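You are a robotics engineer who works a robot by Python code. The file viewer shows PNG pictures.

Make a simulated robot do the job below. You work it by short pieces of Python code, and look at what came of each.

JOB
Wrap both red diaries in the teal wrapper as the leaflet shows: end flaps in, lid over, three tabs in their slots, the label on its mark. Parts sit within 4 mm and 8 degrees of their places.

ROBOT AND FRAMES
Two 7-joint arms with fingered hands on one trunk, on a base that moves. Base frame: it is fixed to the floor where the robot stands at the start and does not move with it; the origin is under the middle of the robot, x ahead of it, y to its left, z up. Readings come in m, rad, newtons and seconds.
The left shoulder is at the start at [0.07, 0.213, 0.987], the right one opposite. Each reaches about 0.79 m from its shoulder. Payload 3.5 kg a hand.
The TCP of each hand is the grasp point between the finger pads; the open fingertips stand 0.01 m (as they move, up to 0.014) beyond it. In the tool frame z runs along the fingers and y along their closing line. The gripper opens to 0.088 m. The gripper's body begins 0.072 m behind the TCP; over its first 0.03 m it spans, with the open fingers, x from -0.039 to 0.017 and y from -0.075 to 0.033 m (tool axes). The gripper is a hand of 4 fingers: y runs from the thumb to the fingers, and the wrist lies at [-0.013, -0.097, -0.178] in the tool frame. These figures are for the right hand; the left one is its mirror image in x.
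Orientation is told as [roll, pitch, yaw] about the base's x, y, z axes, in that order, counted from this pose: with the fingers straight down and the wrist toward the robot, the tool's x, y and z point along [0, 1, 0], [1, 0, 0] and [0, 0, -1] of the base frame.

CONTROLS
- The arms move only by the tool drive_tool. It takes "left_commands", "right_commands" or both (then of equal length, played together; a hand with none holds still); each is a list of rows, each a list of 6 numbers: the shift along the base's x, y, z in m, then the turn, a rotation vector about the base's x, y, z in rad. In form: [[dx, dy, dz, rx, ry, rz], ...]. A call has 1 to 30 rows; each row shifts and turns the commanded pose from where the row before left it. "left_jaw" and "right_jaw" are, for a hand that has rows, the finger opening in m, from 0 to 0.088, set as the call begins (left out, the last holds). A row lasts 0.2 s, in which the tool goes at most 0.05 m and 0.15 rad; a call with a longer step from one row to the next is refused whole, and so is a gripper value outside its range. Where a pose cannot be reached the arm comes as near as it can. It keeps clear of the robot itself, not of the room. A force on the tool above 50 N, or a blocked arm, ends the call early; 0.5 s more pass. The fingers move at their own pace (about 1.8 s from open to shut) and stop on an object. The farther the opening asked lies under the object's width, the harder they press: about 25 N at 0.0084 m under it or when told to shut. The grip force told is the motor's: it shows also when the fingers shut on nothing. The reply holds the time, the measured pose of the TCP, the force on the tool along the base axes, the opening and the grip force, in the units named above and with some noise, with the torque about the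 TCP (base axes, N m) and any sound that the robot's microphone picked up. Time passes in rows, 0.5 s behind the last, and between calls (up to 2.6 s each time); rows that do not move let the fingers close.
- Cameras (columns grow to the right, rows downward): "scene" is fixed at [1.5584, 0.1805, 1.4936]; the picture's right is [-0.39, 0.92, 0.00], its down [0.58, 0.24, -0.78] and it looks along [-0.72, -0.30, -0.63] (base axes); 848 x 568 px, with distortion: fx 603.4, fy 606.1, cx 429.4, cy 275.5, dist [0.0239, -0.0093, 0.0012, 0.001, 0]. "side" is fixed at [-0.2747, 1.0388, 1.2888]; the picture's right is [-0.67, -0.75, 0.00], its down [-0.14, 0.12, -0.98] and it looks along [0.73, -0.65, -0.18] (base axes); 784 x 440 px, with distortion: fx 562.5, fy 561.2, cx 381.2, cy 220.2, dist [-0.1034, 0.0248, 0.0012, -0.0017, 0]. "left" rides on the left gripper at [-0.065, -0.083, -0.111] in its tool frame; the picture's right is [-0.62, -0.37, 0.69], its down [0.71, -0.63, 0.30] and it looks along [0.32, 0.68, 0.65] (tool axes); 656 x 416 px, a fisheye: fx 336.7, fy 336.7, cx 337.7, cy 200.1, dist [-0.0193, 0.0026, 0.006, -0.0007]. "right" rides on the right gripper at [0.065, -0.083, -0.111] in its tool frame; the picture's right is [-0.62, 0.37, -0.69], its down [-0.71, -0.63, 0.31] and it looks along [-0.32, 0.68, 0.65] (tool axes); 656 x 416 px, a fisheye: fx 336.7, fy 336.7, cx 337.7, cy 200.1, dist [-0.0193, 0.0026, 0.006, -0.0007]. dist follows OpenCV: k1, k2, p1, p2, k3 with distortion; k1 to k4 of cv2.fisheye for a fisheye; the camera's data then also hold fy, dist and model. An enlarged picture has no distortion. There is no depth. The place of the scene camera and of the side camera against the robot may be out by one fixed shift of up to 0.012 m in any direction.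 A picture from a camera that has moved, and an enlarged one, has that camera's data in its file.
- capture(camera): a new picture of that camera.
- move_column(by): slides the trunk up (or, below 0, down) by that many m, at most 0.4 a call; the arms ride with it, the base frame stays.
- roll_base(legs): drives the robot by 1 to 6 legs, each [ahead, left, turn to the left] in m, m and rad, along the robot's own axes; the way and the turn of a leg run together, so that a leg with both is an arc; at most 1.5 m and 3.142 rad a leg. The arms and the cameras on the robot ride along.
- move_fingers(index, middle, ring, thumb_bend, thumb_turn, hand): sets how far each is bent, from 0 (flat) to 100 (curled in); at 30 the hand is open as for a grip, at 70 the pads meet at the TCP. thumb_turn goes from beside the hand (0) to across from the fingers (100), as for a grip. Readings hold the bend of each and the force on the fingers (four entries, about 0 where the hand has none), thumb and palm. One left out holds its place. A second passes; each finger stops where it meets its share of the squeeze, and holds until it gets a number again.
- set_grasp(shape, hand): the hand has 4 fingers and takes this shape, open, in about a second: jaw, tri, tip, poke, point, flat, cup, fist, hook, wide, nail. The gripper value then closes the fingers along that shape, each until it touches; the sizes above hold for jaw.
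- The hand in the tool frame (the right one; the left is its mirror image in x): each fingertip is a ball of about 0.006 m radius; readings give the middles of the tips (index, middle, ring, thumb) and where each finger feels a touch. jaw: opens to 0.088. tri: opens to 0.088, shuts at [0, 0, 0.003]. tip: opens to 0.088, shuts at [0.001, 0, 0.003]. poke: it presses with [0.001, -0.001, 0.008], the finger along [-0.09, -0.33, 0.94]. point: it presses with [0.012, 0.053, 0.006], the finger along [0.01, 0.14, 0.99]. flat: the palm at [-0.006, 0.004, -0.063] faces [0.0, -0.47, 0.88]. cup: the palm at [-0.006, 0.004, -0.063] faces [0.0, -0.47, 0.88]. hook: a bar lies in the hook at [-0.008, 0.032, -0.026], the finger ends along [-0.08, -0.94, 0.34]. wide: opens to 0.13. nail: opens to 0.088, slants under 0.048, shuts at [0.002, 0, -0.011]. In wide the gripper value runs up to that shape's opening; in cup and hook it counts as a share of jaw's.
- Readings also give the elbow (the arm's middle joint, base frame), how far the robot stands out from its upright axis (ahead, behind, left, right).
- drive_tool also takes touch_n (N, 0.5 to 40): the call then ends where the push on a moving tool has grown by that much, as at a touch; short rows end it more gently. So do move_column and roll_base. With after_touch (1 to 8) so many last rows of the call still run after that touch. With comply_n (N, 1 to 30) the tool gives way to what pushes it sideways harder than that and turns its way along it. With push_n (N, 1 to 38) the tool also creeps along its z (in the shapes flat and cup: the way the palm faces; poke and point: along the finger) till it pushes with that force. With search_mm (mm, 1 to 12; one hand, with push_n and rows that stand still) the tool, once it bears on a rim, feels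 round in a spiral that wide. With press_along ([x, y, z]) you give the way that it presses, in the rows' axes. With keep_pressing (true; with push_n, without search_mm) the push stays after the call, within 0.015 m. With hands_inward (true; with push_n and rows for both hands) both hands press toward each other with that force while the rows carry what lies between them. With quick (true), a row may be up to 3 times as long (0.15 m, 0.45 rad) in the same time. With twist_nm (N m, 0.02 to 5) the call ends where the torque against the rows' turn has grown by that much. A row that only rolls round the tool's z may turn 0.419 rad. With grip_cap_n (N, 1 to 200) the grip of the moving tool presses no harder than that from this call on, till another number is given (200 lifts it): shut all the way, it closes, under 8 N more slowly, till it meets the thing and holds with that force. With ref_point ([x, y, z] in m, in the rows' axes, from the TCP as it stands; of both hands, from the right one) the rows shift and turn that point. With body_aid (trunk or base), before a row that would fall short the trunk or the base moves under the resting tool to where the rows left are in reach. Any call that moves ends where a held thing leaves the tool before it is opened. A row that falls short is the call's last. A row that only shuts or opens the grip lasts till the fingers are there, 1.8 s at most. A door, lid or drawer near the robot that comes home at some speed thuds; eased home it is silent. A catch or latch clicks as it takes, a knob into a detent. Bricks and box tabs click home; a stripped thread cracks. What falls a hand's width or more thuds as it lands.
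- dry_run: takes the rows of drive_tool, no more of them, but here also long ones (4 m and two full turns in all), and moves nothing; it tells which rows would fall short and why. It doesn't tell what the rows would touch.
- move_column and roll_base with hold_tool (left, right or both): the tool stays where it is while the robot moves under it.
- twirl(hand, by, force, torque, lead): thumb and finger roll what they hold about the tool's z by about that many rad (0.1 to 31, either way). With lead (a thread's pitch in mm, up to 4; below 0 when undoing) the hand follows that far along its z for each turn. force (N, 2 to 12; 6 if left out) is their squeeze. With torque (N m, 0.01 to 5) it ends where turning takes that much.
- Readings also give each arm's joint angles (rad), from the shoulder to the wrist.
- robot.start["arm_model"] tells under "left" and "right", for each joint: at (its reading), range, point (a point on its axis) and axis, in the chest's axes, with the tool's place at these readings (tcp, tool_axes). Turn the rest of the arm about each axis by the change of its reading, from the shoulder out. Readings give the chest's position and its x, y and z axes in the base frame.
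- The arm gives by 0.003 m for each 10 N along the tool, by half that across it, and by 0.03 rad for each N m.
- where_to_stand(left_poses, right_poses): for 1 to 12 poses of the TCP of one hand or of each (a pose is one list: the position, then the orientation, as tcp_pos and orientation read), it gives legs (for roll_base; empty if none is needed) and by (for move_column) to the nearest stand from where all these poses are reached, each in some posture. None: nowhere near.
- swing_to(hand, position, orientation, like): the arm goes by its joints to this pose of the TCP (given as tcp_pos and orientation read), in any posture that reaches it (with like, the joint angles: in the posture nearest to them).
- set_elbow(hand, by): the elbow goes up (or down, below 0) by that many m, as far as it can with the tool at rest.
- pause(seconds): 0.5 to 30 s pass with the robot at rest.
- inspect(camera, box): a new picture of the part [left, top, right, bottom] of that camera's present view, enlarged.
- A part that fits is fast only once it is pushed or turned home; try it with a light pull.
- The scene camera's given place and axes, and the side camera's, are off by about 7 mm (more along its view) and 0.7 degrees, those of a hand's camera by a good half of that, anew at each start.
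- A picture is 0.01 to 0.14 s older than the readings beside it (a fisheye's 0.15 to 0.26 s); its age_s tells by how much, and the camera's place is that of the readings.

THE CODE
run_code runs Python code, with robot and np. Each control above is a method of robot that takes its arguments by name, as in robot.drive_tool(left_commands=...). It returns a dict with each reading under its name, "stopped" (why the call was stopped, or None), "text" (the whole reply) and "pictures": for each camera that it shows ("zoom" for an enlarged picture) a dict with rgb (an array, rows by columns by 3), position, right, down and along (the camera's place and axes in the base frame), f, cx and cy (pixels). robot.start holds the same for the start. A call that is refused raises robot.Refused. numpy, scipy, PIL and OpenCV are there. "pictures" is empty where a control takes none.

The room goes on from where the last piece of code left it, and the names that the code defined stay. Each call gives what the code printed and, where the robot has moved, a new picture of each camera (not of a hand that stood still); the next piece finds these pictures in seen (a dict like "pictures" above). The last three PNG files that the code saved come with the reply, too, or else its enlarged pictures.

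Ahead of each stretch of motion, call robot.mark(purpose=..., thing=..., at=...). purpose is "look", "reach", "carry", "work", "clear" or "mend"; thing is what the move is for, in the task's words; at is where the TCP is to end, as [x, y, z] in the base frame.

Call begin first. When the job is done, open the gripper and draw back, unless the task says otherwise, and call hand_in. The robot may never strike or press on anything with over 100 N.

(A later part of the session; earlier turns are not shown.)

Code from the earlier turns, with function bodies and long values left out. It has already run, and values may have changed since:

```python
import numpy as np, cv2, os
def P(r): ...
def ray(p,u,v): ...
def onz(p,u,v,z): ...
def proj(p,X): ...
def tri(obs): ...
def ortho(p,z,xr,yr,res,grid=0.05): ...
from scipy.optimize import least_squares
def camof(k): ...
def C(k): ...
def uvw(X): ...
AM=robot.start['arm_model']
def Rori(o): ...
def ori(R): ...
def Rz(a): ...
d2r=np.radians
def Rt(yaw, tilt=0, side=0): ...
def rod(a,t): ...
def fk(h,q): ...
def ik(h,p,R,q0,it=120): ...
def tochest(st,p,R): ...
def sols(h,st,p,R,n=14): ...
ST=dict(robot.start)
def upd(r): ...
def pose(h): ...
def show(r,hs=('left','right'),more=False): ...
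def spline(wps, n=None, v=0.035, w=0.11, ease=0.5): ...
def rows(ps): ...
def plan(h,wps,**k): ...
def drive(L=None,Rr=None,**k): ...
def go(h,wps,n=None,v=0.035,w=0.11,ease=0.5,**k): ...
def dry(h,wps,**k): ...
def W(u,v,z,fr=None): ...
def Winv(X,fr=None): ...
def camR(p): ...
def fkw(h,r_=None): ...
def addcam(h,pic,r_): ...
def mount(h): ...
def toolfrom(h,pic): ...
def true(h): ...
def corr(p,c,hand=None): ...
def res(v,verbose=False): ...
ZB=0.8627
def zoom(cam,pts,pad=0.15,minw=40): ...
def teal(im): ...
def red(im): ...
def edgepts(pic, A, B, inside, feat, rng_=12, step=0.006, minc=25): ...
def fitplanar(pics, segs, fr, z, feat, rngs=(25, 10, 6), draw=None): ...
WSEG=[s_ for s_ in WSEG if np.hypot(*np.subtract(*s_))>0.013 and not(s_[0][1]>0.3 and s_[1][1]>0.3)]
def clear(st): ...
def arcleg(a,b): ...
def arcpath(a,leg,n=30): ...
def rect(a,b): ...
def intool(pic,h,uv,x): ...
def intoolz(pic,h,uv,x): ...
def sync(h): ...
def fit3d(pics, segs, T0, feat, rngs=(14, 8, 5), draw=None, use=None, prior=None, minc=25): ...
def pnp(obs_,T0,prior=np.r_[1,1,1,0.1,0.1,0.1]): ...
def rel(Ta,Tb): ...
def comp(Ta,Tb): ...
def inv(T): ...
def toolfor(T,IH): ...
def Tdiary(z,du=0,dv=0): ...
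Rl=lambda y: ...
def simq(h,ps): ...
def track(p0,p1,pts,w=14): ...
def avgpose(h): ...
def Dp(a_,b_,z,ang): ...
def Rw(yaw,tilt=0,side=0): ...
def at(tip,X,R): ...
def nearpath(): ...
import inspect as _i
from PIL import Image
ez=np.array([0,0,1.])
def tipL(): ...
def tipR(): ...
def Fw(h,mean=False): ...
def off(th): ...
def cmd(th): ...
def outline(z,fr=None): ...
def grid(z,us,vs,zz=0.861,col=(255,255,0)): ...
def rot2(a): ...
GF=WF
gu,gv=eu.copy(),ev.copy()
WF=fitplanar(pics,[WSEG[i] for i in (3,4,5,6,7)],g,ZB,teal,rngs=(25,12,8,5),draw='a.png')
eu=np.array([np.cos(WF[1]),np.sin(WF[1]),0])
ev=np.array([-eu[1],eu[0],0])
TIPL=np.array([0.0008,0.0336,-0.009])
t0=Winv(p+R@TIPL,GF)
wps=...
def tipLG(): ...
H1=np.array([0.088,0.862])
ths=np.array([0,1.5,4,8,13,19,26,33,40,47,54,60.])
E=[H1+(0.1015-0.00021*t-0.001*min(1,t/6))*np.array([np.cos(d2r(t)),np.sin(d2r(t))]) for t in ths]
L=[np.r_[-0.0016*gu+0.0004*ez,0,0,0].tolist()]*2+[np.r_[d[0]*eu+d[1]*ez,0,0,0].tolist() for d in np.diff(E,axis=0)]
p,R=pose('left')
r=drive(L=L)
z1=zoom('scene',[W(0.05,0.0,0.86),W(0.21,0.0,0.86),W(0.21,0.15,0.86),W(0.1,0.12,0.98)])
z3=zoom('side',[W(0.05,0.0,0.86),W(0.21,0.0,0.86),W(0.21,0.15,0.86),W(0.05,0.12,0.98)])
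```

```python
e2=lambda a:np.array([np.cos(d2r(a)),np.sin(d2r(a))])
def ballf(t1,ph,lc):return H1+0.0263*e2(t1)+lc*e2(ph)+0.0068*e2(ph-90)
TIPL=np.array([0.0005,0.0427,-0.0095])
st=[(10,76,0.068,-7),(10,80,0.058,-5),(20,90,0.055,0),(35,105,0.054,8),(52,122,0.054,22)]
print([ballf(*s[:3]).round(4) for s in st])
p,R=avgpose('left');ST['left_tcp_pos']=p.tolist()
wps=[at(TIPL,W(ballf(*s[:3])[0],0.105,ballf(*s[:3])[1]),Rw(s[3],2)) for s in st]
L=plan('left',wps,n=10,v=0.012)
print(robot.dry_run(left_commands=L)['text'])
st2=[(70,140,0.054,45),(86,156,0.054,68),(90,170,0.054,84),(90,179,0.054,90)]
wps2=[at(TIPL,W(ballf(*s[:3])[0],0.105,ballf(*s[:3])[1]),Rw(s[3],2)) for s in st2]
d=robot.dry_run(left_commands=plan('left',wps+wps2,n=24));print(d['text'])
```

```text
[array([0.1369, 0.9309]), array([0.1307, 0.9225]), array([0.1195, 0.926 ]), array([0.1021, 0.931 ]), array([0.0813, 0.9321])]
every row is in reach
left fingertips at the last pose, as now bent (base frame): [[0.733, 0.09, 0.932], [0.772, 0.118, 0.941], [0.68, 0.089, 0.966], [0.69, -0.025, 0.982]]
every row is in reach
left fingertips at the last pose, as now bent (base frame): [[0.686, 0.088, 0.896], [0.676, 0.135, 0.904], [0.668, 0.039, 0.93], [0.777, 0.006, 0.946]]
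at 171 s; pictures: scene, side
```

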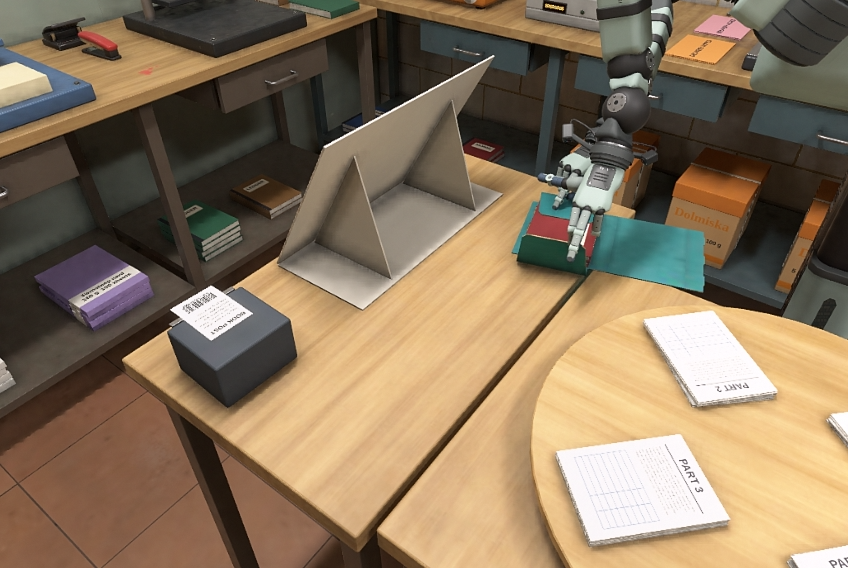

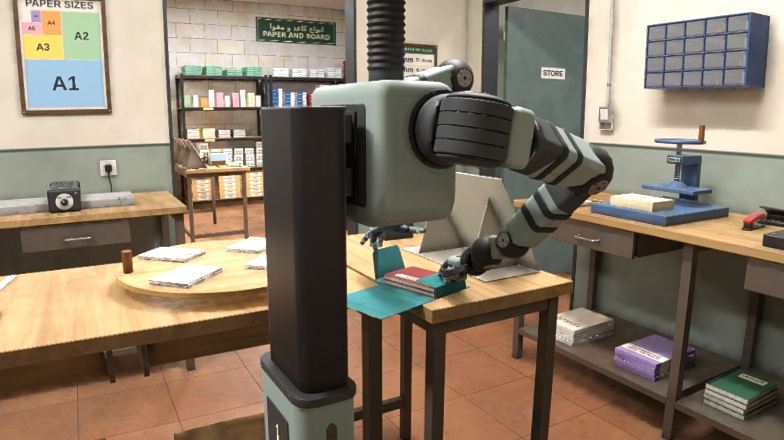

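```python
robot.mark(purpose='work',thing='far end flap of the wrapper',at=wps2[-1][0].tolist())
r=drive(L=L)
show(r,more=False);print(tipL(),Fw('left'),Fw('right'),ST['left_fingertips'])
z1=zoom('scene',[W(0.0,0.0,0.86),W(0.16,0.0,0.86),W(0.16,0.15,0.86),W(0.05,0.12,0.98)])
Image.fromarray(z1['rgb']).save('a.png')
z3=zoom('side',[W(0.0,0.0,0.86),W(0.16,0.0,0.86),W(0.16,0.15,0.86),W(0.0,0.12,0.98)])
Image.fromarray(z3['rgb']).save('c.png')
```

```text
t 173.9 stopped: None
left p [0.6932, 0.073, 0.9215] o [-0.1, -1.8, 23.9] F [1.2, 0.4, -0.3] w 0.1155 g 0.7 ff [0.8, 0.0, 0.0, 0.0, 0.0, 0.1]
right p [0.5741, 0.042, 0.8714] o [0.4, -22.5, -26.9] F [-0.8, 1.4, 6.8] w 0.0 g 0.1 ff [5.6, 0.1, 0.1, 0.0, 1.5, 0.0]
  >> left_touch: [[0.0029, 0.0359, -0.006], -, -, -]
  >> right_touch: [[0.0111, 0.0514, 0.0031], -, -, [0.0139, 0.0041, -0.0157]]
  >> left joints allow a turn about the tool's z of: [1.047, -1.571]
[0.0783 0.1021 0.9324] [ 1.21  0.36 -0.3 ] [-0.75  1.43  6.8 ] [[0.0004, 0.0387, -0.01], [0.0087, 0.089, -0.0173], [0.0194, -0.0056, -0.046], [-0.0885, -0.0421, -0.0636]]
at 174 s; pictures: scene, left, side, a.png, c.png
```

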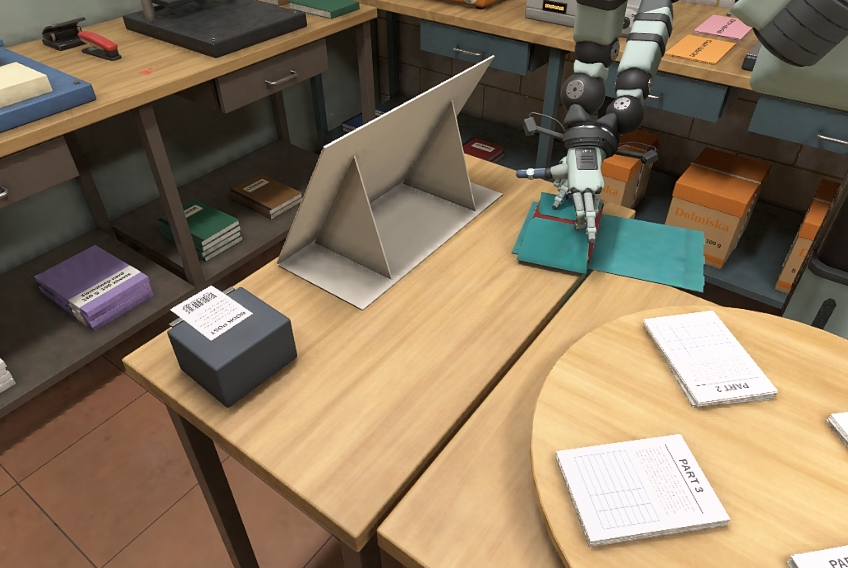

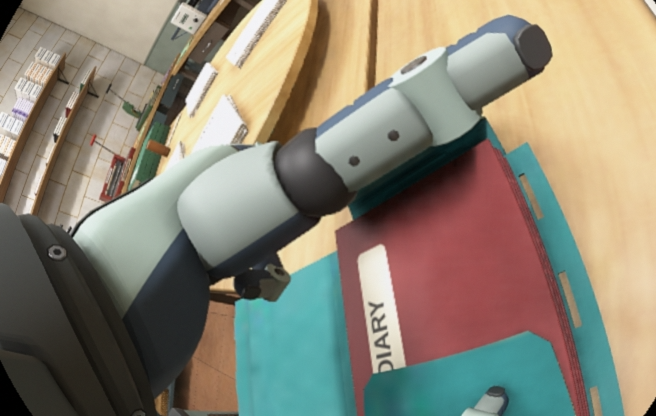

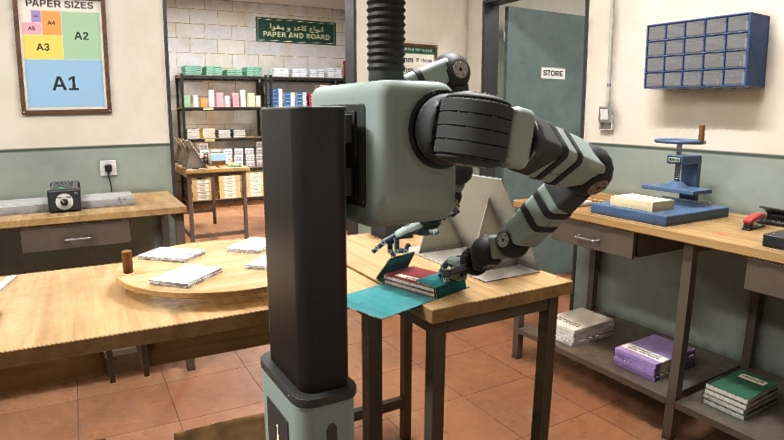

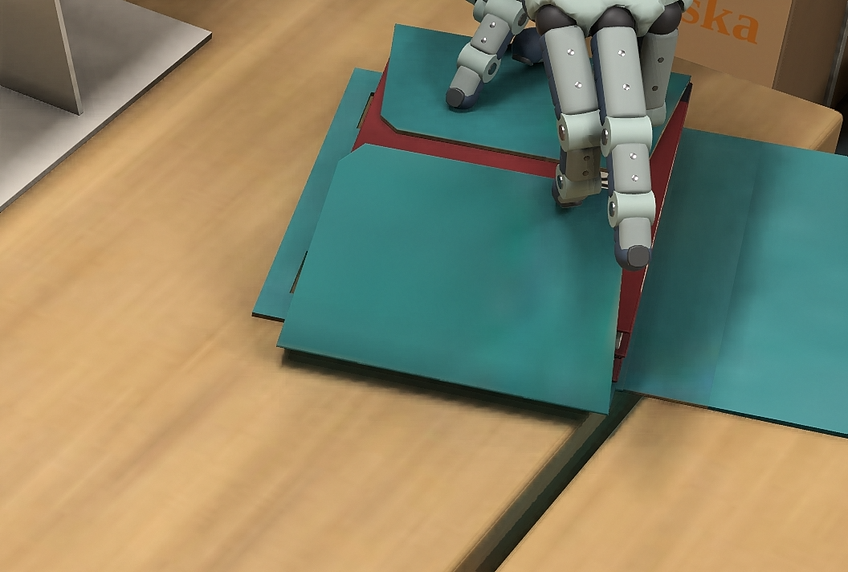

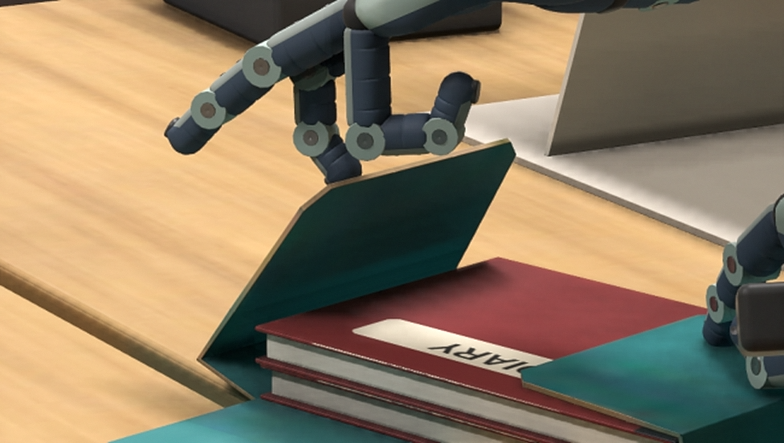

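```python
def onv(p,px,py,v):
    o,d=ray(p,px,py);o_=Winv(o);dv=d@ev;return Winv(o+d*(v-o_[1])/dv)
def flapfit(obs,sg=1):
    def pts(x):
        h=H1+0.0263*e2(x[0]);t=h+0.0752*e2(x[1])
        return {'hf':W(sg*h[0],0.0144,h[1]),'hb':W(sg*h[0],0.1303,h[1]),'tf':W(sg*t[0],0.0304,t[1]),'tb':W(sg*t[0],0.114,t[1])}
    s=least_squares(lambda x:np.concatenate([proj(p,pts(x)[k])[0]-q for p,k,q in obs]),[40,130]);print(s.x.round(1),s.fun.round(1));return s.x
x=flapfit([(z1,'hf',(277,346)),(z1,'hb',(611,413)),(z1,'tf',(365,144)),(z3,'hb',(197,360)),(z3,'tf',(503,140)),(z3,'tb',(332,184))])
b=tipL()[[0,2]];h=H1+0.0263*e2(x[0]);print((b-h)@e2(x[1]),(b-h)@e2(x[1]-90),np.linalg.norm(b-H1))
```

```text
[ 15.9 123.3] [-3.5 -2.7 -7.4  4.  -0.5 -1.5  2.3  1.1  7.1 -1.6 -4.6 -0.4]
0.07205058877513804 0.005455114968876639 0.07106511098985213
at 174 s; pictures: none, as the robot has not moved
```

```python
TIPL=np.array([0.0004,0.0387,-0.01])
p,R=avgpose('left');ST['left_tcp_pos']=p.tolist()
wps=[at(TIPL,W(0.100,0.102,0.934),Rw(14,2)),at(TIPL,W(0.128,0.100,0.930),Rw(4,2)),at(TIPL,W(0.150,0.098,0.922),Rw(0,2))]
robot.mark(purpose='mend',thing='far end flap of the wrapper',at=wps[-1][0].tolist())
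r=go('left',wps,n=7)
show(r,more=False);print(tipL(),Fw('left'),Fw('right'),ST['left_fingertips'])
z1=zoom('scene',[W(0.0,0.0,0.86),W(0.16,0.0,0.86),W(0.16,0.15,0.86),W(0.05,0.12,0.98)])
Image.fromarray(z1['rgb']).save('a.png')
z3=zoom('side',[W(0.0,0.0,0.86),W(0.16,0.0,0.86),W(0.16,0.15,0.86),W(0.0,0.12,0.98)])
Image.fromarray(z3['rgb']).save('c.png')
```

```text
t 175.8 stopped: None
left p [0.7613, 0.0874, 0.9096] o [0.2, -2.2, 2.2] F [-0.2, 0.0, -0.3] w 0.1129 g 0.3 ff [0.2, 0.1, 0.1, 0.1, 0.1, 0.0]
right p [0.5742, 0.0417, 0.8713] o [0.2, -22.4, -27.2] F [1.0, 0.9, 5.8] w 0.0805 g 0.1 ff [5.4, 0.1, 0.0, 0.0, 1.1, 0.1]
  >> right_touch: [[0.0118, 0.051, 0.0032], -, -, [0.0139, 0.0046, -0.0167]]
  >> left joints allow a turn about the tool's z of: [0.698, -2.269]
[0.145  0.0997 0.9214] [-0.2   0.01 -0.3 ] [1.03 0.87 5.8 ] [[0.0008, 0.0341, -0.0102], [0.0087, 0.089, -0.0173], [0.0194, -0.0056, -0.046], [-0.0885, -0.0421, -0.0636]]
at 176 s; pictures: scene, right, left, side, a.png, c.png
```

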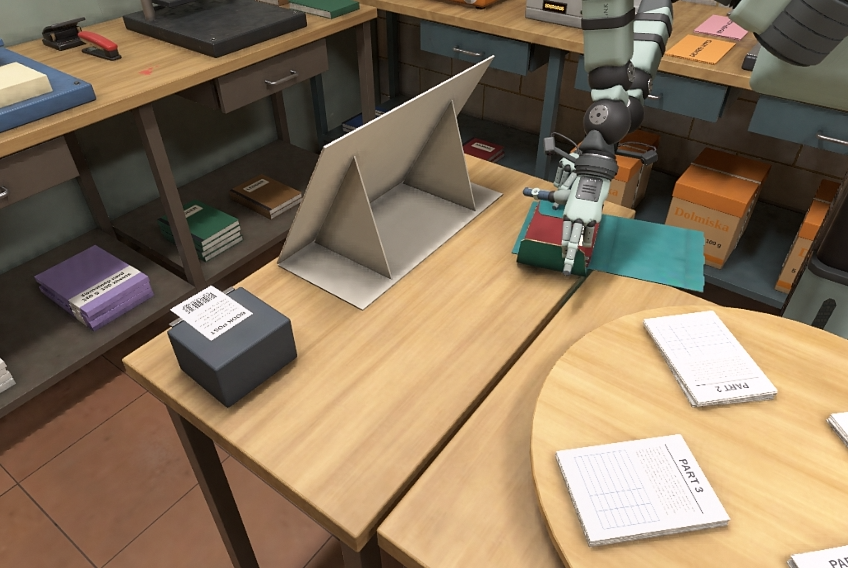

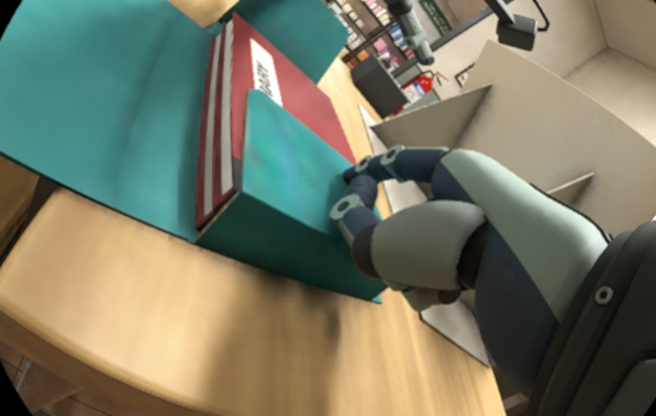

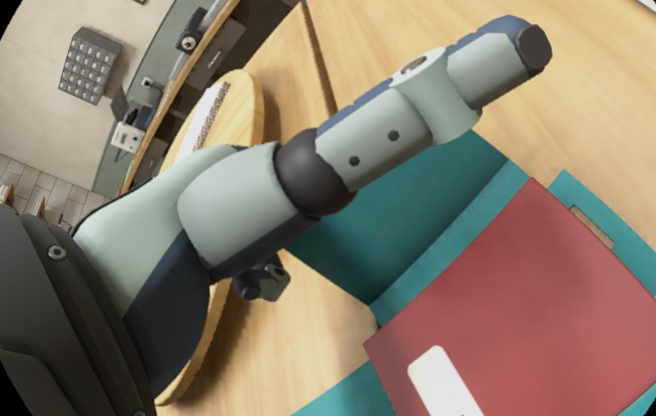

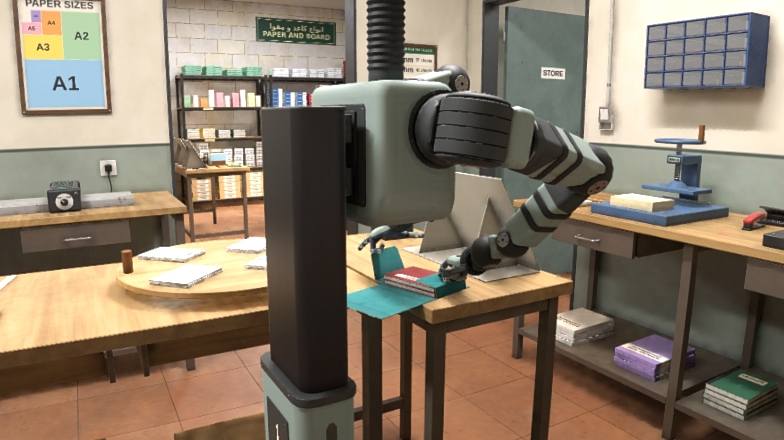

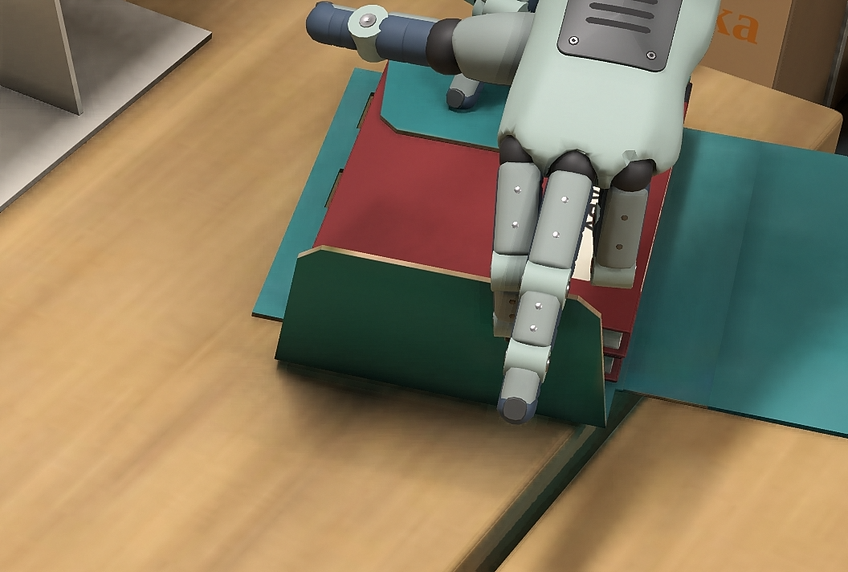

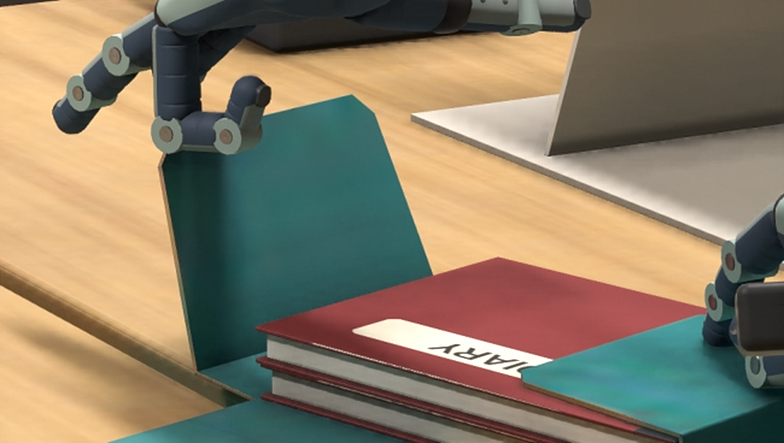

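```python
x=flapfit([(z1,'hf',(275,358)),(z1,'hb',(607,427)),(z1,'tf',(322,247)),(z3,'hb',(194,371)),(z3,'tf',(352,95))])
am=robot.start['arm_model']
for h in('left','right'):print(h,[j['range'] for j in (am[h]['joints'] if 'joints' in am[h] else [])] or am[h].keys())
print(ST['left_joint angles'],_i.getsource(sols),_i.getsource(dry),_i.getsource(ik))
TP=np.array([-0.0123,0.053,0])
for yw in (130,150,165,180):
    wps=[at(TIPL,W(0.17,0.095,0.93),Rw(15,2)),at(TP,W(0.19,0.09,0.93),Rw(yw*0.6,15)),at(TP,W(0.16,0.08,0.885),Rw(yw,35)),at(TP,W(0.125,0.08,0.868),Rw(yw,35)),at(TP,W(0.09,0.07,0.895),Rw(yw,25)),at(TP,W(-0.025,0.045,0.893),Rw(yw,22))]
    L=plan('left',wps,n=24);print(yw,robot.dry_run(left_commands=L)['text'][:500])
```

```text
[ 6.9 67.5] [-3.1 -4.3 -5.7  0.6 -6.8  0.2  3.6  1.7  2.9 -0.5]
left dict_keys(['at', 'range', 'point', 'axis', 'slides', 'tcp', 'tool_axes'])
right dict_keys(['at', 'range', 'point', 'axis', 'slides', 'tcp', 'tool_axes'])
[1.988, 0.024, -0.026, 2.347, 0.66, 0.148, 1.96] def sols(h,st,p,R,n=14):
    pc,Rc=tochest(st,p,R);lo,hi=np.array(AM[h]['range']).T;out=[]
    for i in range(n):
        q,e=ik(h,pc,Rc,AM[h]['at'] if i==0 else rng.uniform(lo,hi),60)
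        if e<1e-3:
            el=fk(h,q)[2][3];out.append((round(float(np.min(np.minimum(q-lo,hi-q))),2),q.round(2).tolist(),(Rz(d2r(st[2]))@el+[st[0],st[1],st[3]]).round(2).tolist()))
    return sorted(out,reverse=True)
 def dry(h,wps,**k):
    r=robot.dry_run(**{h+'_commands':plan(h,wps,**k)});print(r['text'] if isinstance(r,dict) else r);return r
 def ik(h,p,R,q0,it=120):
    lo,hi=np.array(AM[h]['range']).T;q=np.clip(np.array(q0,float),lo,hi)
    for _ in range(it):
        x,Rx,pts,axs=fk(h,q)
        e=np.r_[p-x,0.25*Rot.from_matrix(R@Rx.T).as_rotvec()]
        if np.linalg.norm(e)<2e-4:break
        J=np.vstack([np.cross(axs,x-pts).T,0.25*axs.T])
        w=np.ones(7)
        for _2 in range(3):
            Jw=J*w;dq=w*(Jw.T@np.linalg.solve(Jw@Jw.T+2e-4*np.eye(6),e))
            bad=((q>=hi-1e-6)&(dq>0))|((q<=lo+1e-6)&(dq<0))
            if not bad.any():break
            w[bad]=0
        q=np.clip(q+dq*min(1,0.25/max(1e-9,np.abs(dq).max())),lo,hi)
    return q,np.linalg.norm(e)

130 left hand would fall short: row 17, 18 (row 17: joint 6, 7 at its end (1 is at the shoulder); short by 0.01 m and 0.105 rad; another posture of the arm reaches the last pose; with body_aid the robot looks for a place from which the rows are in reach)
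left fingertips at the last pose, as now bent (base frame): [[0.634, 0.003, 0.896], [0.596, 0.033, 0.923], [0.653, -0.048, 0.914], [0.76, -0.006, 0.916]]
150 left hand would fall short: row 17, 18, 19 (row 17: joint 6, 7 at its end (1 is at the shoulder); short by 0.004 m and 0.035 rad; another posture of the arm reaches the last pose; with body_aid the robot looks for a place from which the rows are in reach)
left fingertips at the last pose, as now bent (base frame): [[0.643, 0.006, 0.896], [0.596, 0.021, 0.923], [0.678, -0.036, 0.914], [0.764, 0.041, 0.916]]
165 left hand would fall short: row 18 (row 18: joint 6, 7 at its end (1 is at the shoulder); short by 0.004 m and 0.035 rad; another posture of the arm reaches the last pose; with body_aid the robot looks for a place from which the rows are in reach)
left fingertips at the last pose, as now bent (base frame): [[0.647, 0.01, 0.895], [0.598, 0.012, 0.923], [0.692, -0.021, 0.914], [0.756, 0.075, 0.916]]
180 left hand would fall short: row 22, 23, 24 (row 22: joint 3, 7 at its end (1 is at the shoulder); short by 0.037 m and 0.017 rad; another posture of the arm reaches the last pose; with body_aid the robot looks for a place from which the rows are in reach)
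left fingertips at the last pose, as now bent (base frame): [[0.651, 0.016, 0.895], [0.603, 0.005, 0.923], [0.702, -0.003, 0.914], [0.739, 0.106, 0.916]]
at 176 s; pictures: scene, side
```

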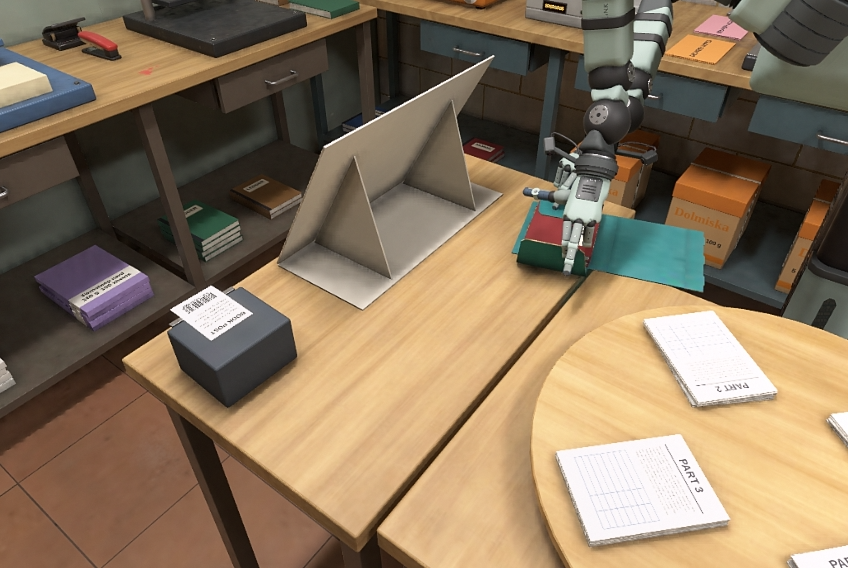

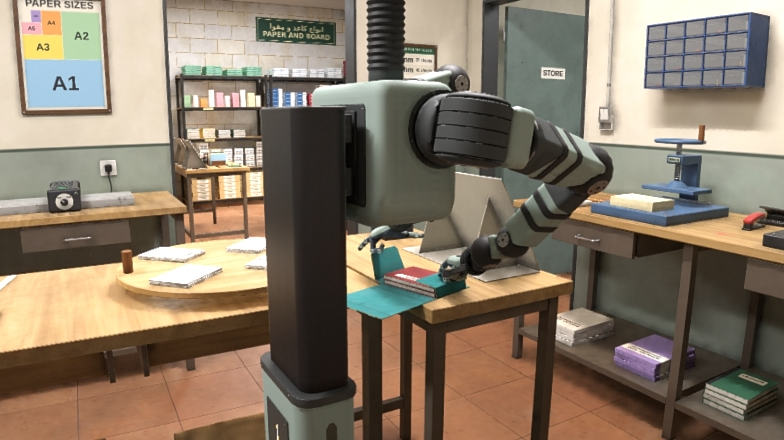

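```python
print(AM['left']['range'],AM['right']['range'])
st0=[ST['chest position'][0],ST['chest position'][1],np.degrees(ST['robot x, y, heading'][2]),ST['chest position'][2]]
for nm,(X,R) in {'A165':(W(0.125,0.08,0.868),Rw(165,35)),'A180':(W(0.125,0.08,0.868),Rw(180,30)),'B165':(W(-0.025,0.045,0.893),Rw(165,22)),'B180':(W(-0.025,0.045,0.893),Rw(180,22))}.items():
    p_,R_=at(TP,X,R);print(nm)
    for s in sols('left',st0,p_,R_,24)[:7]:print('  ',s)
pics=[zoom('scene',[W(0.06,-0.01,0.86),W(0.1,0.0,0.86),W(0.1,0.03,0.86),W(-0.09,0.0,0.86)]),zoom('scene',[W(-0.09,0.13,0.86),W(0.09,0.13,0.86),W(0.09,0.32,0.86),W(-0.09,0.32,0.86)])]
WF3=fitplanar(pics,[WSEG[i] for i in (0,6,7,14)],WF,ZB,teal,rngs=(12,8,5),draw='a.png')
print(Winv(np.r_[WF3[0],0]),np.degrees(WF3[1]-WF[1]))
```

```text
[[-1.15192, 2.96706], [-0.40143, 2.56563], [-2.56563, 2.56563], [0.03491, 2.51327], [-1.46608, 1.46608], [-2.00713, 2.00713], [-3.00197, 3.00197]] [[-1.15192, 2.96706], [-0.40143, 2.56563], [-2.56563, 2.56563], [0.03491, 2.51327], [-1.46608, 1.46608], [-2.00713, 2.00713], [-3.00197, 3.00197]]
A165
   (0.28, [0.77, 1.11, 1.23, 0.7, -0.06, -1.73, -2.6], [0.88, 0.16, 1.14])
   (0.28, [0.76, 1.11, 1.25, 0.7, -0.11, -1.73, -2.55], [0.88, 0.16, 1.14])
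   (0.28, [0.75, 1.11, 1.26, 0.7, -0.13, -1.73, -2.53], [0.88, 0.16, 1.14])
   (0.27, [0.73, 1.11, 1.28, 0.69, -0.18, -1.73, -2.49], [0.88, 0.16, 1.14])
   (0.26, [0.68, 1.1, 1.33, 0.67, -0.28, -1.75, -2.39], [0.88, 0.17, 1.13])
   (0.25, [0.66, 1.09, 1.36, 0.65, -0.35, -1.76, -2.33], [0.87, 0.17, 1.13])
   (0.25, [0.65, 1.09, 1.36, 0.65, -0.35, -1.76, -2.32], [0.87, 0.17, 1.13])
A180
   (0.62, [0.53, 1.33, 1.43, 1.02, -0.51, -1.39, -2.17], [0.91, 0.21, 1.17])
   (0.61, [0.51, 1.31, 1.42, 0.99, -0.64, -1.39, -2.06], [0.91, 0.21, 1.17])
   (0.61, [0.51, 1.31, 1.42, 0.99, -0.64, -1.39, -2.06], [0.91, 0.21, 1.17])
   (0.23, [0.77, 1.11, 1.43, 0.65, 1.24, -1.57, 2.61], [0.88, 0.16, 1.15])
   (0.13, [0.84, 1.01, 1.17, 0.52, 1.34, -1.78, 2.45], [0.85, 0.14, 1.13])
   (0.1, [0.2, 0.96, 2.11, 0.47, -1.37, -1.91, -1.23], [0.86, 0.21, 1.08])
   (0.0, [0.86, 0.92, 0.92, 0.44, 1.39, -2.01, 2.34], [0.84, 0.13, 1.12])
B165
   (0.63, [1.62, 1.12, 0.51, 1.49, -0.08, -0.99, -2.37], [0.87, 0.12, 1.24])
   (0.25, [1.59, 0.75, -0.14, 1.3, -1.22, -0.77, -1.7], [0.81, 0.06, 1.24])
   (0.24, [1.58, 0.74, -0.14, 1.29, -1.23, -0.76, -1.69], [0.8, 0.06, 1.24])
   (0.18, [1.11, 1.22, 1.4, 1.43, 0.68, -0.93, -2.83], [0.89, 0.15, 1.2])
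   (0.12, [1.03, 1.22, 1.53, 1.42, 0.77, -0.91, -2.88], [0.89, 0.15, 1.19])
   (0.0, [1.52, 0.64, -0.3, 1.2, -1.47, -0.61, -1.56], [0.78, 0.05, 1.22])
   (0.0, [1.51, 0.64, -0.3, 1.2, -1.47, -0.61, -1.56], [0.78, 0.05, 1.22])
B180
   (0.88, [1.78, 1.1, 0.08, 1.64, -0.59, -0.72, -2.06], [0.88, 0.12, 1.26])
   (0.34, [1.68, 0.83, -0.22, 1.54, -1.13, -0.55, -1.8], [0.83, 0.07, 1.26])
   (0.01, [0.11, 1.29, 2.55, 1.61, 0.76, -0.68, -2.75], [0.92, 0.22, 1.17])
fit [ 0.6557 -0.017 ] 3.37 n 88 med 0.04 per edge {0: (1, 0.3), 1: (29, 0.0), 2: (29, 0.0), 3: (29, 0.0)}
[ 0.0018 -0.0013  0.    ] 1.3961692626047062
at 176 s; pictures: a.png
```

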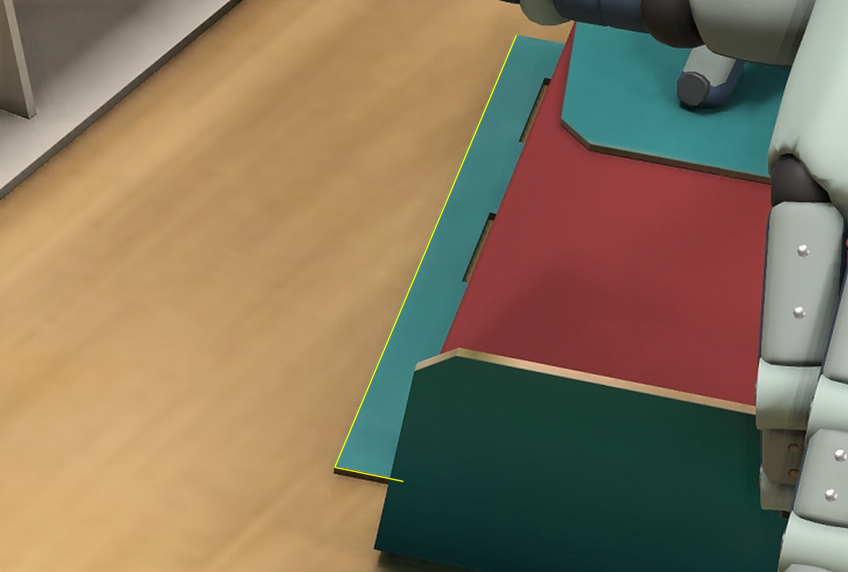

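```python
WF=WF3;eu=np.array([np.cos(WF[1]),np.sin(WF[1]),0]);ev=np.array([-eu[1],eu[0],0])
print(tipR(),tipL())
TP=np.array([-0.0123,0.053,0])
p,R=avgpose('left');ST['left_tcp_pos']=p.tolist()
m1=[(p+0.03*eu+0.012*ez,Rw(-8,2)),(W(0.215,0.075,0.94),Rw(-50,5)),(W(0.245,0.07,0.945),Rw(-95,8))]
m2=[(W(0.245,0.07,0.925),Rw(-140,13)),at(TP,W(0.16,0.072,0.885),Rw(-175,16)),at(TP,W(0.135,0.072,0.8695),Rw(-180,16))]
def stroke():
    pts=[]
    for t1,be in[(7,-12),(14,2),(25,22),(38,38),(52,50),(66,58),(80,60),(90,55)]:
        pts.append((H1+0.0263*e2(t1)+0.0062*e2(t1-be),0.072,16 if t1<30 else 18))
    pts+=[((0.087,0.8925),0.071,19),((0.074,0.8938),0.068,20),((0.055,0.893),0.06,21),((0.03,0.893),0.049,21.5),((0.0,0.895),0.038,22),((-0.024,0.8935),0.032,22)]
    return pts
S=stroke();print(np.round([s[0] for s in S],4).tolist())
m3=[at(TP,W(s[0][0],s[1],s[0][1]),Rw(-180,s[2])) for s in S]
ps=spline([pose('left')]+m1+m2+m3,n=40)
for i,(q,e,pts) in enumerate(simq('left',ps)):
    if i%4==0:print(i,q.round(2),round(e,4),Winv(pts[3]),Winv(pts[5]))
print(robot.dry_run(left_commands=plan('left',m1+m2,n=20))['text'])
print(robot.dry_run(left_commands=plan('left',m1+m2+m3,n=30))['text'])
```

```text
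[-0.0314  0.051   0.8912] [0.1456 0.0975 0.9214]
[[0.12, 0.8672], [0.1196, 0.8697], [0.118, 0.8734], [0.1149, 0.8782], [0.1104, 0.8829], [0.1048, 0.8869], [0.0984, 0.89], [0.0931, 0.8919], [0.087, 0.8925], [0.074, 0.8938], [0.055, 0.893], [0.03, 0.893], [0.0, 0.895], [-0.024, 0.8935]]
0 [ 1.99  0.02 -0.02  2.34  0.66  0.13  1.96] 0.0 [-0.054   0.0566  1.3551] [0.0084 0.1115 1.0838]
4 [ 2.01  0.12 -0.19  2.43  0.63  0.47  1.68] 0.0 [-0.0196  0.0519  1.3603] [0.0616 0.1344 1.1003]
8 [ 2.06  0.32 -0.37  2.45  0.51  0.84  1.16] 0.0 [0.0441 0.0546 1.3689] [0.1119 0.1541 1.1068]
12 [ 2.45  0.81 -0.88  2.4  -0.47  0.95 -0.49] 0.0 [0.2002 0.14   1.3943] [0.1684 0.175  1.109 ]
16 [ 2.55  0.96 -1.2   2.23 -1.    0.51 -1.21] 0.0 [0.2381 0.1724 1.3773] [0.236  0.1893 1.1088]
20 [ 2.52  1.03 -1.26  1.99 -1.15  0.08 -1.44] 0.0 [0.2507 0.179  1.3597] [0.2955 0.1846 1.1026]
24 [ 2.46  1.16 -1.16  1.67 -1.19 -0.34 -1.56] 0.0 [0.2675 0.1888 1.3266] [0.3463 0.1566 1.0823]
28 [ 2.35  1.33 -0.81  1.37 -1.04 -0.8  -1.72] 0.0001 [0.2818 0.2026 1.2831] [0.3694 0.1061 1.0496]
32 [ 1.81  1.36  0.03  1.33 -0.43 -1.05 -2.25] 0.0001 [0.2738 0.186  1.2483] [0.323  0.047  0.9981]
36 [ 1.9   1.3   0.04  1.54 -0.41 -0.91 -2.2 ] 0.0001 [0.265  0.1705 1.2599] [0.2511 0.0316 1.0047]
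40 [ 1.74  1.18  0.25  1.61 -0.42 -0.75 -2.11] 0.0 [0.2416 0.1387 1.2542] [0.1816 0.007  1.0022]
every row is in reach
left fingertips at the last pose, as now bent (base frame): [[0.81, 0.051, 0.874], [0.759, 0.039, 0.896], [0.859, 0.034, 0.897], [0.893, 0.144, 0.904]]
every row is in reach
left fingertips at the last pose, as now bent (base frame): [[0.653, 0.002, 0.896], [0.606, -0.01, 0.923], [0.705, -0.016, 0.914], [0.739, 0.094, 0.917]]
at 176 s; pictures: scene, side
```

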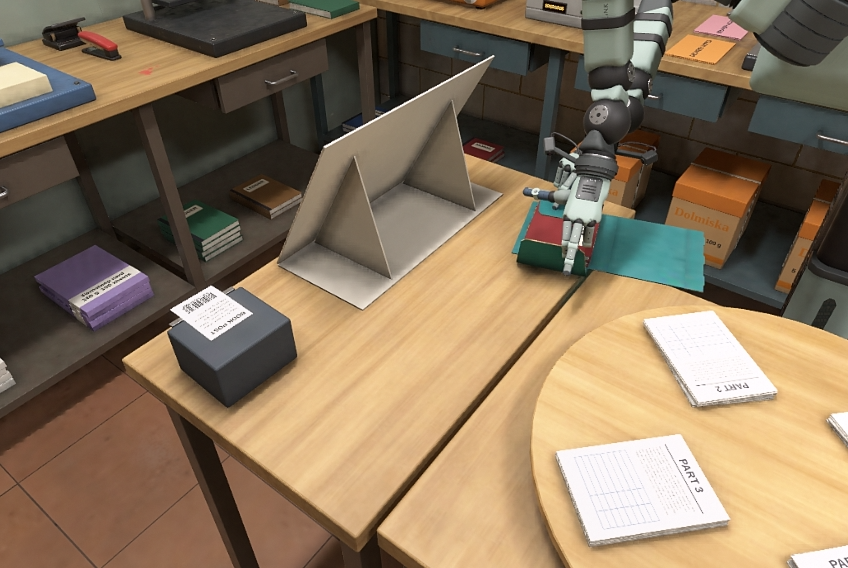

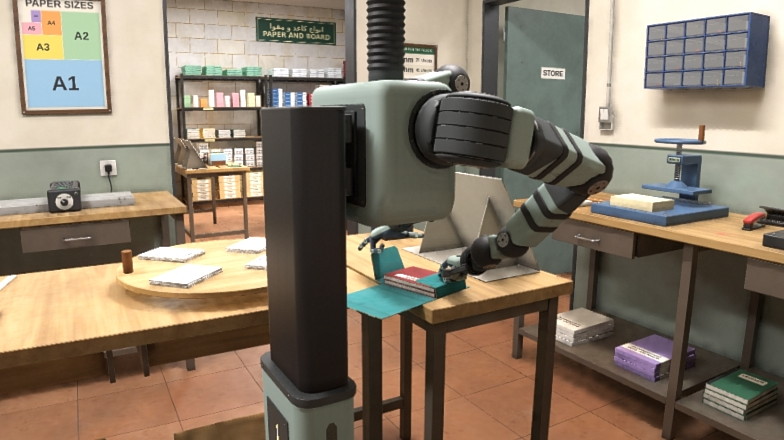

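```python
robot.mark(purpose='reach',thing='wall part of the far end flap',at=m2[-1][0].tolist())
r=go('left',m1,v=0.03,w=0.13,ease=0.3,grip_cap_n=200);show(r,('left',))
r=upd(robot.set_grasp(shape='point',hand='left'));print(ST['left_fingertips'])
p,R=avgpose('left');ST['left_tcp_pos']=p.tolist()
m2b=m2[:2]+[at(TP,W(0.142,0.072,0.873),Rw(-180,16))]
r=go('left',m2b,v=0.025,w=0.13,ease=0.4);show(r,more=True);print(tipL())
z1=zoom('scene',[W(0.0,0.0,0.86),W(0.22,0.0,0.86),W(0.22,0.15,0.86),W(0.05,0.12,0.98)])
Image.fromarray(z1['rgb']).save('a.png')
z3=zoom('side',[W(0.0,0.0,0.86),W(0.22,0.0,0.86),W(0.22,0.15,0.86),W(0.0,0.12,0.98)])
Image.fromarray(z3['rgb']).save('c.png')
```

```text
t 179.5 stopped: None
left p [0.8976, 0.067, 0.9456] o [-0.2, -7.9, -92.1] F [0.0, -1.0, 0.1] w 0.1128 g 0.0 ff [0.1, 0.0, 0.1, 0.0, 0.1, 0.0]
  >> right_touch: [[0.012, 0.0509, 0.0023], -, -, [0.0137, 0.0049, -0.0161]]
  >> left joints allow a turn about the tool's z of: [2.967, -0.698]
[[-0.0118, 0.0577, -0.0017], [0.009, -0.0055, -0.0451], [0.0205, -0.0084, -0.0479], [-0.0161, 0.0278, -0.0236]]
t 185.2 stopped: None
left p [0.8453, 0.0536, 0.8575] o [-0.2, -16.5, -176.6] F [-0.5, -1.5, 0.2] w 0.0806 g 0.1 ff [0.0, 0.0, 0.0, 0.0, 0.1, 0.1]
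   q [1.777, 1.37, 0.056, 1.286, -0.464, -1.096, -2.22] el [0.9185, 0.1867, 1.2469] 
   tips [[-0.012, 0.0528, 0.0002], [0.0087, -0.0063, -0.0476], [0.0209, -0.0083, -0.0524], [-0.0147, 0.026, -0.0217]] [29.0, 100.0, 100.0, 98.0, 87.0]
right p [0.5721, 0.0416, 0.873] o [0.3, -22.5, -27.1] F [-0.2, 1.0, 7.3] w 0.0003 g 0.1 ff [6.3, 0.1, 0.0, 0.0, 0.8, 0.1]
   q [1.396, -0.04, 0.768, 1.639, -0.3, 0.41, -1.593] el [0.2052, 0.1175, 1.1927] 
   tips [[0.0119, 0.0522, 0.0001], [-0.0077, -0.0055, -0.0484], [-0.0213, -0.0083, -0.0523], [0.0148, 0.0262, -0.0227]] [29.0, 100.0, 100.0, 98.0, 87.0]
  >> right_touch: [[0.0124, 0.0508, 0.0022], -, -, [0.0139, 0.0037, -0.0163]]
  >> left joints allow a turn about the tool's z of: [1.571, -6.109]
base [0.4567, 0.4274, -1.783] chest [0.4586, 0.4251, 1.2643] [0.417, 0.265, 0.658, 0.274]
[0.1425 0.0713 0.8723]
at 185 s; pictures: scene, right, left, side, a.png, c.png
```

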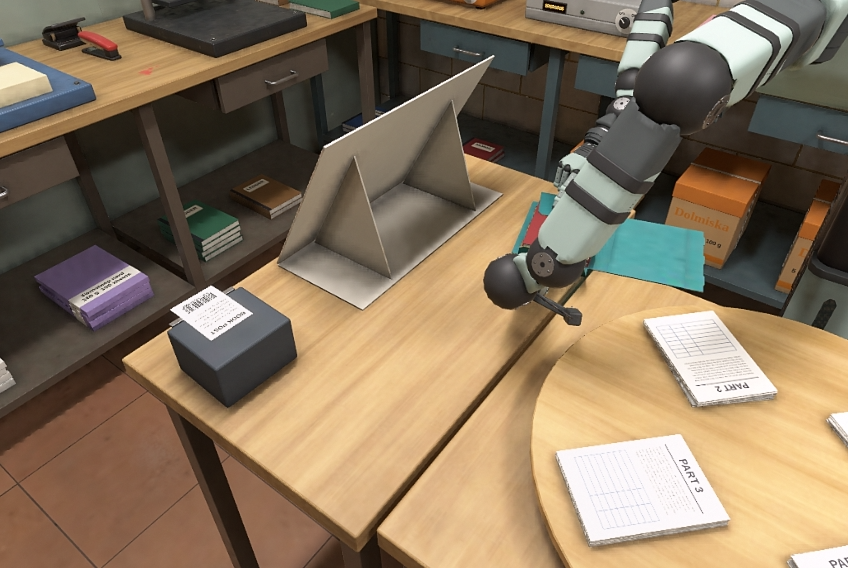

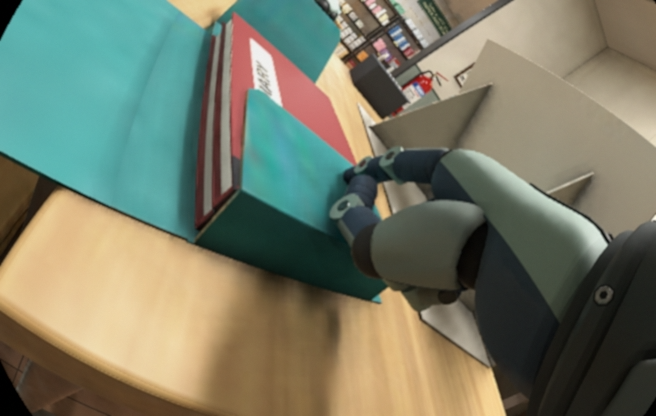

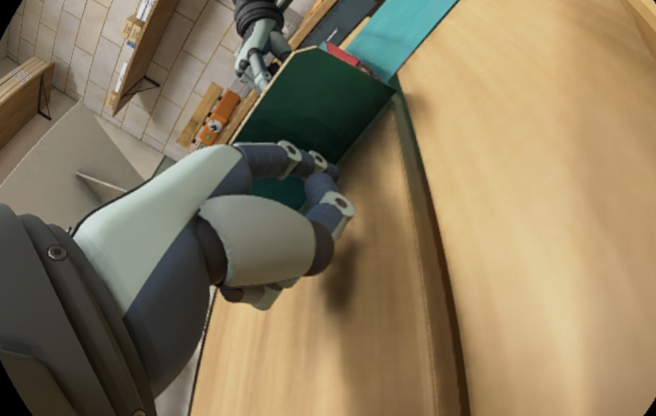

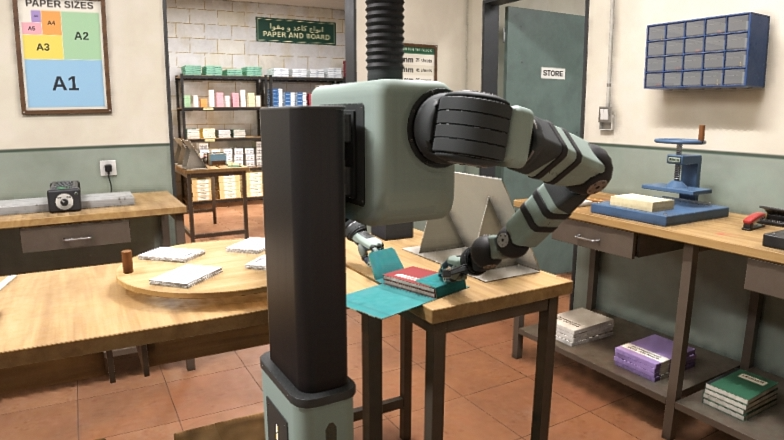

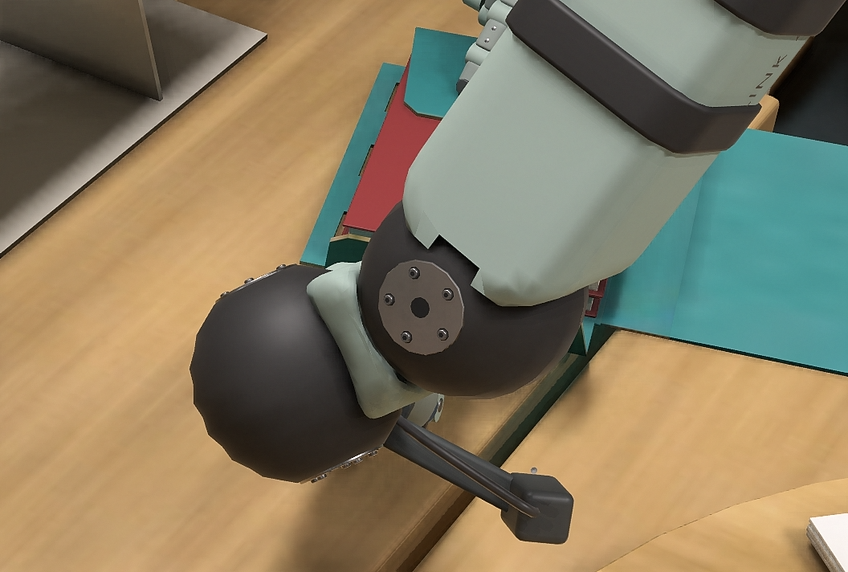

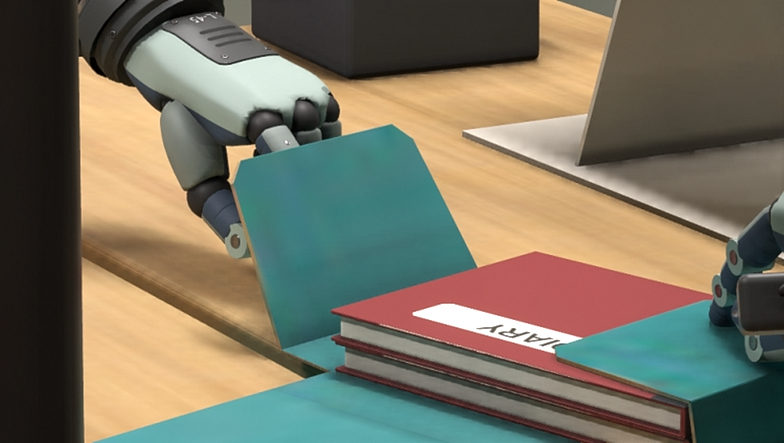

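```python
p,R=avgpose('left');ST['left_tcp_pos']=p.tolist()
first=[at(TP,W(0.130,0.072,0.8682),Rw(-180,16)),at(TP,W(0.1215,0.072,0.8678),Rw(-180,16))]
robot.mark(purpose='work',thing='far end flap of the wrapper',at=m3[-1][0].tolist())
r=go('left',first+m3[1:8],n=16,v=0.005);show(r);print(tipL(),Fw('left'),Fw('right'))
z3=zoom('side',[W(-0.05,0.0,0.86),W(0.15,0.0,0.86),W(0.15,0.15,0.86),W(-0.05,0.12,0.96)])
Image.fromarray(z3['rgb']).save('c.png')
z2=zoom('left',[W(0.03,0.06,0.86),W(0.12,0.06,0.86),W(0.12,0.15,0.86),W(0.03,0.13,0.95)])
Image.fromarray(z2['rgb']).save('b.png')
```

```text
t 188.9 stopped: None
left p [0.7962, 0.0511, 0.876] o [0.1, -17.7, -176.5] F [1.5, 0.5, 1.3] w 0.0003 g 0.0 ff [1.6, 0.0, 0.1, 0.0, 0.0, 0.0]
right p [0.5709, 0.0418, 0.8722] o [0.1, -22.6, -27.3] F [-2.1, -1.0, 6.4] w 0.0807 g 0.1 ff [6.3, 0.0, 0.0, 0.1, 0.5, 0.0]
  >> left_touch: [[-0.0095, 0.0636, 0.0011], -, -, -]
  >> right_touch: [[0.0119, 0.051, 0.0031], -, -, [0.014, 0.0042, -0.0158]]
  >> left joints allow a turn about the tool's z of: [1.571, -5.934]
[0.0897 0.0715 0.8965] [1.53 0.41 1.3 ] [-2.16 -0.87  6.4 ]
at 190 s; pictures: scene, left, side, c.png, b.png
```

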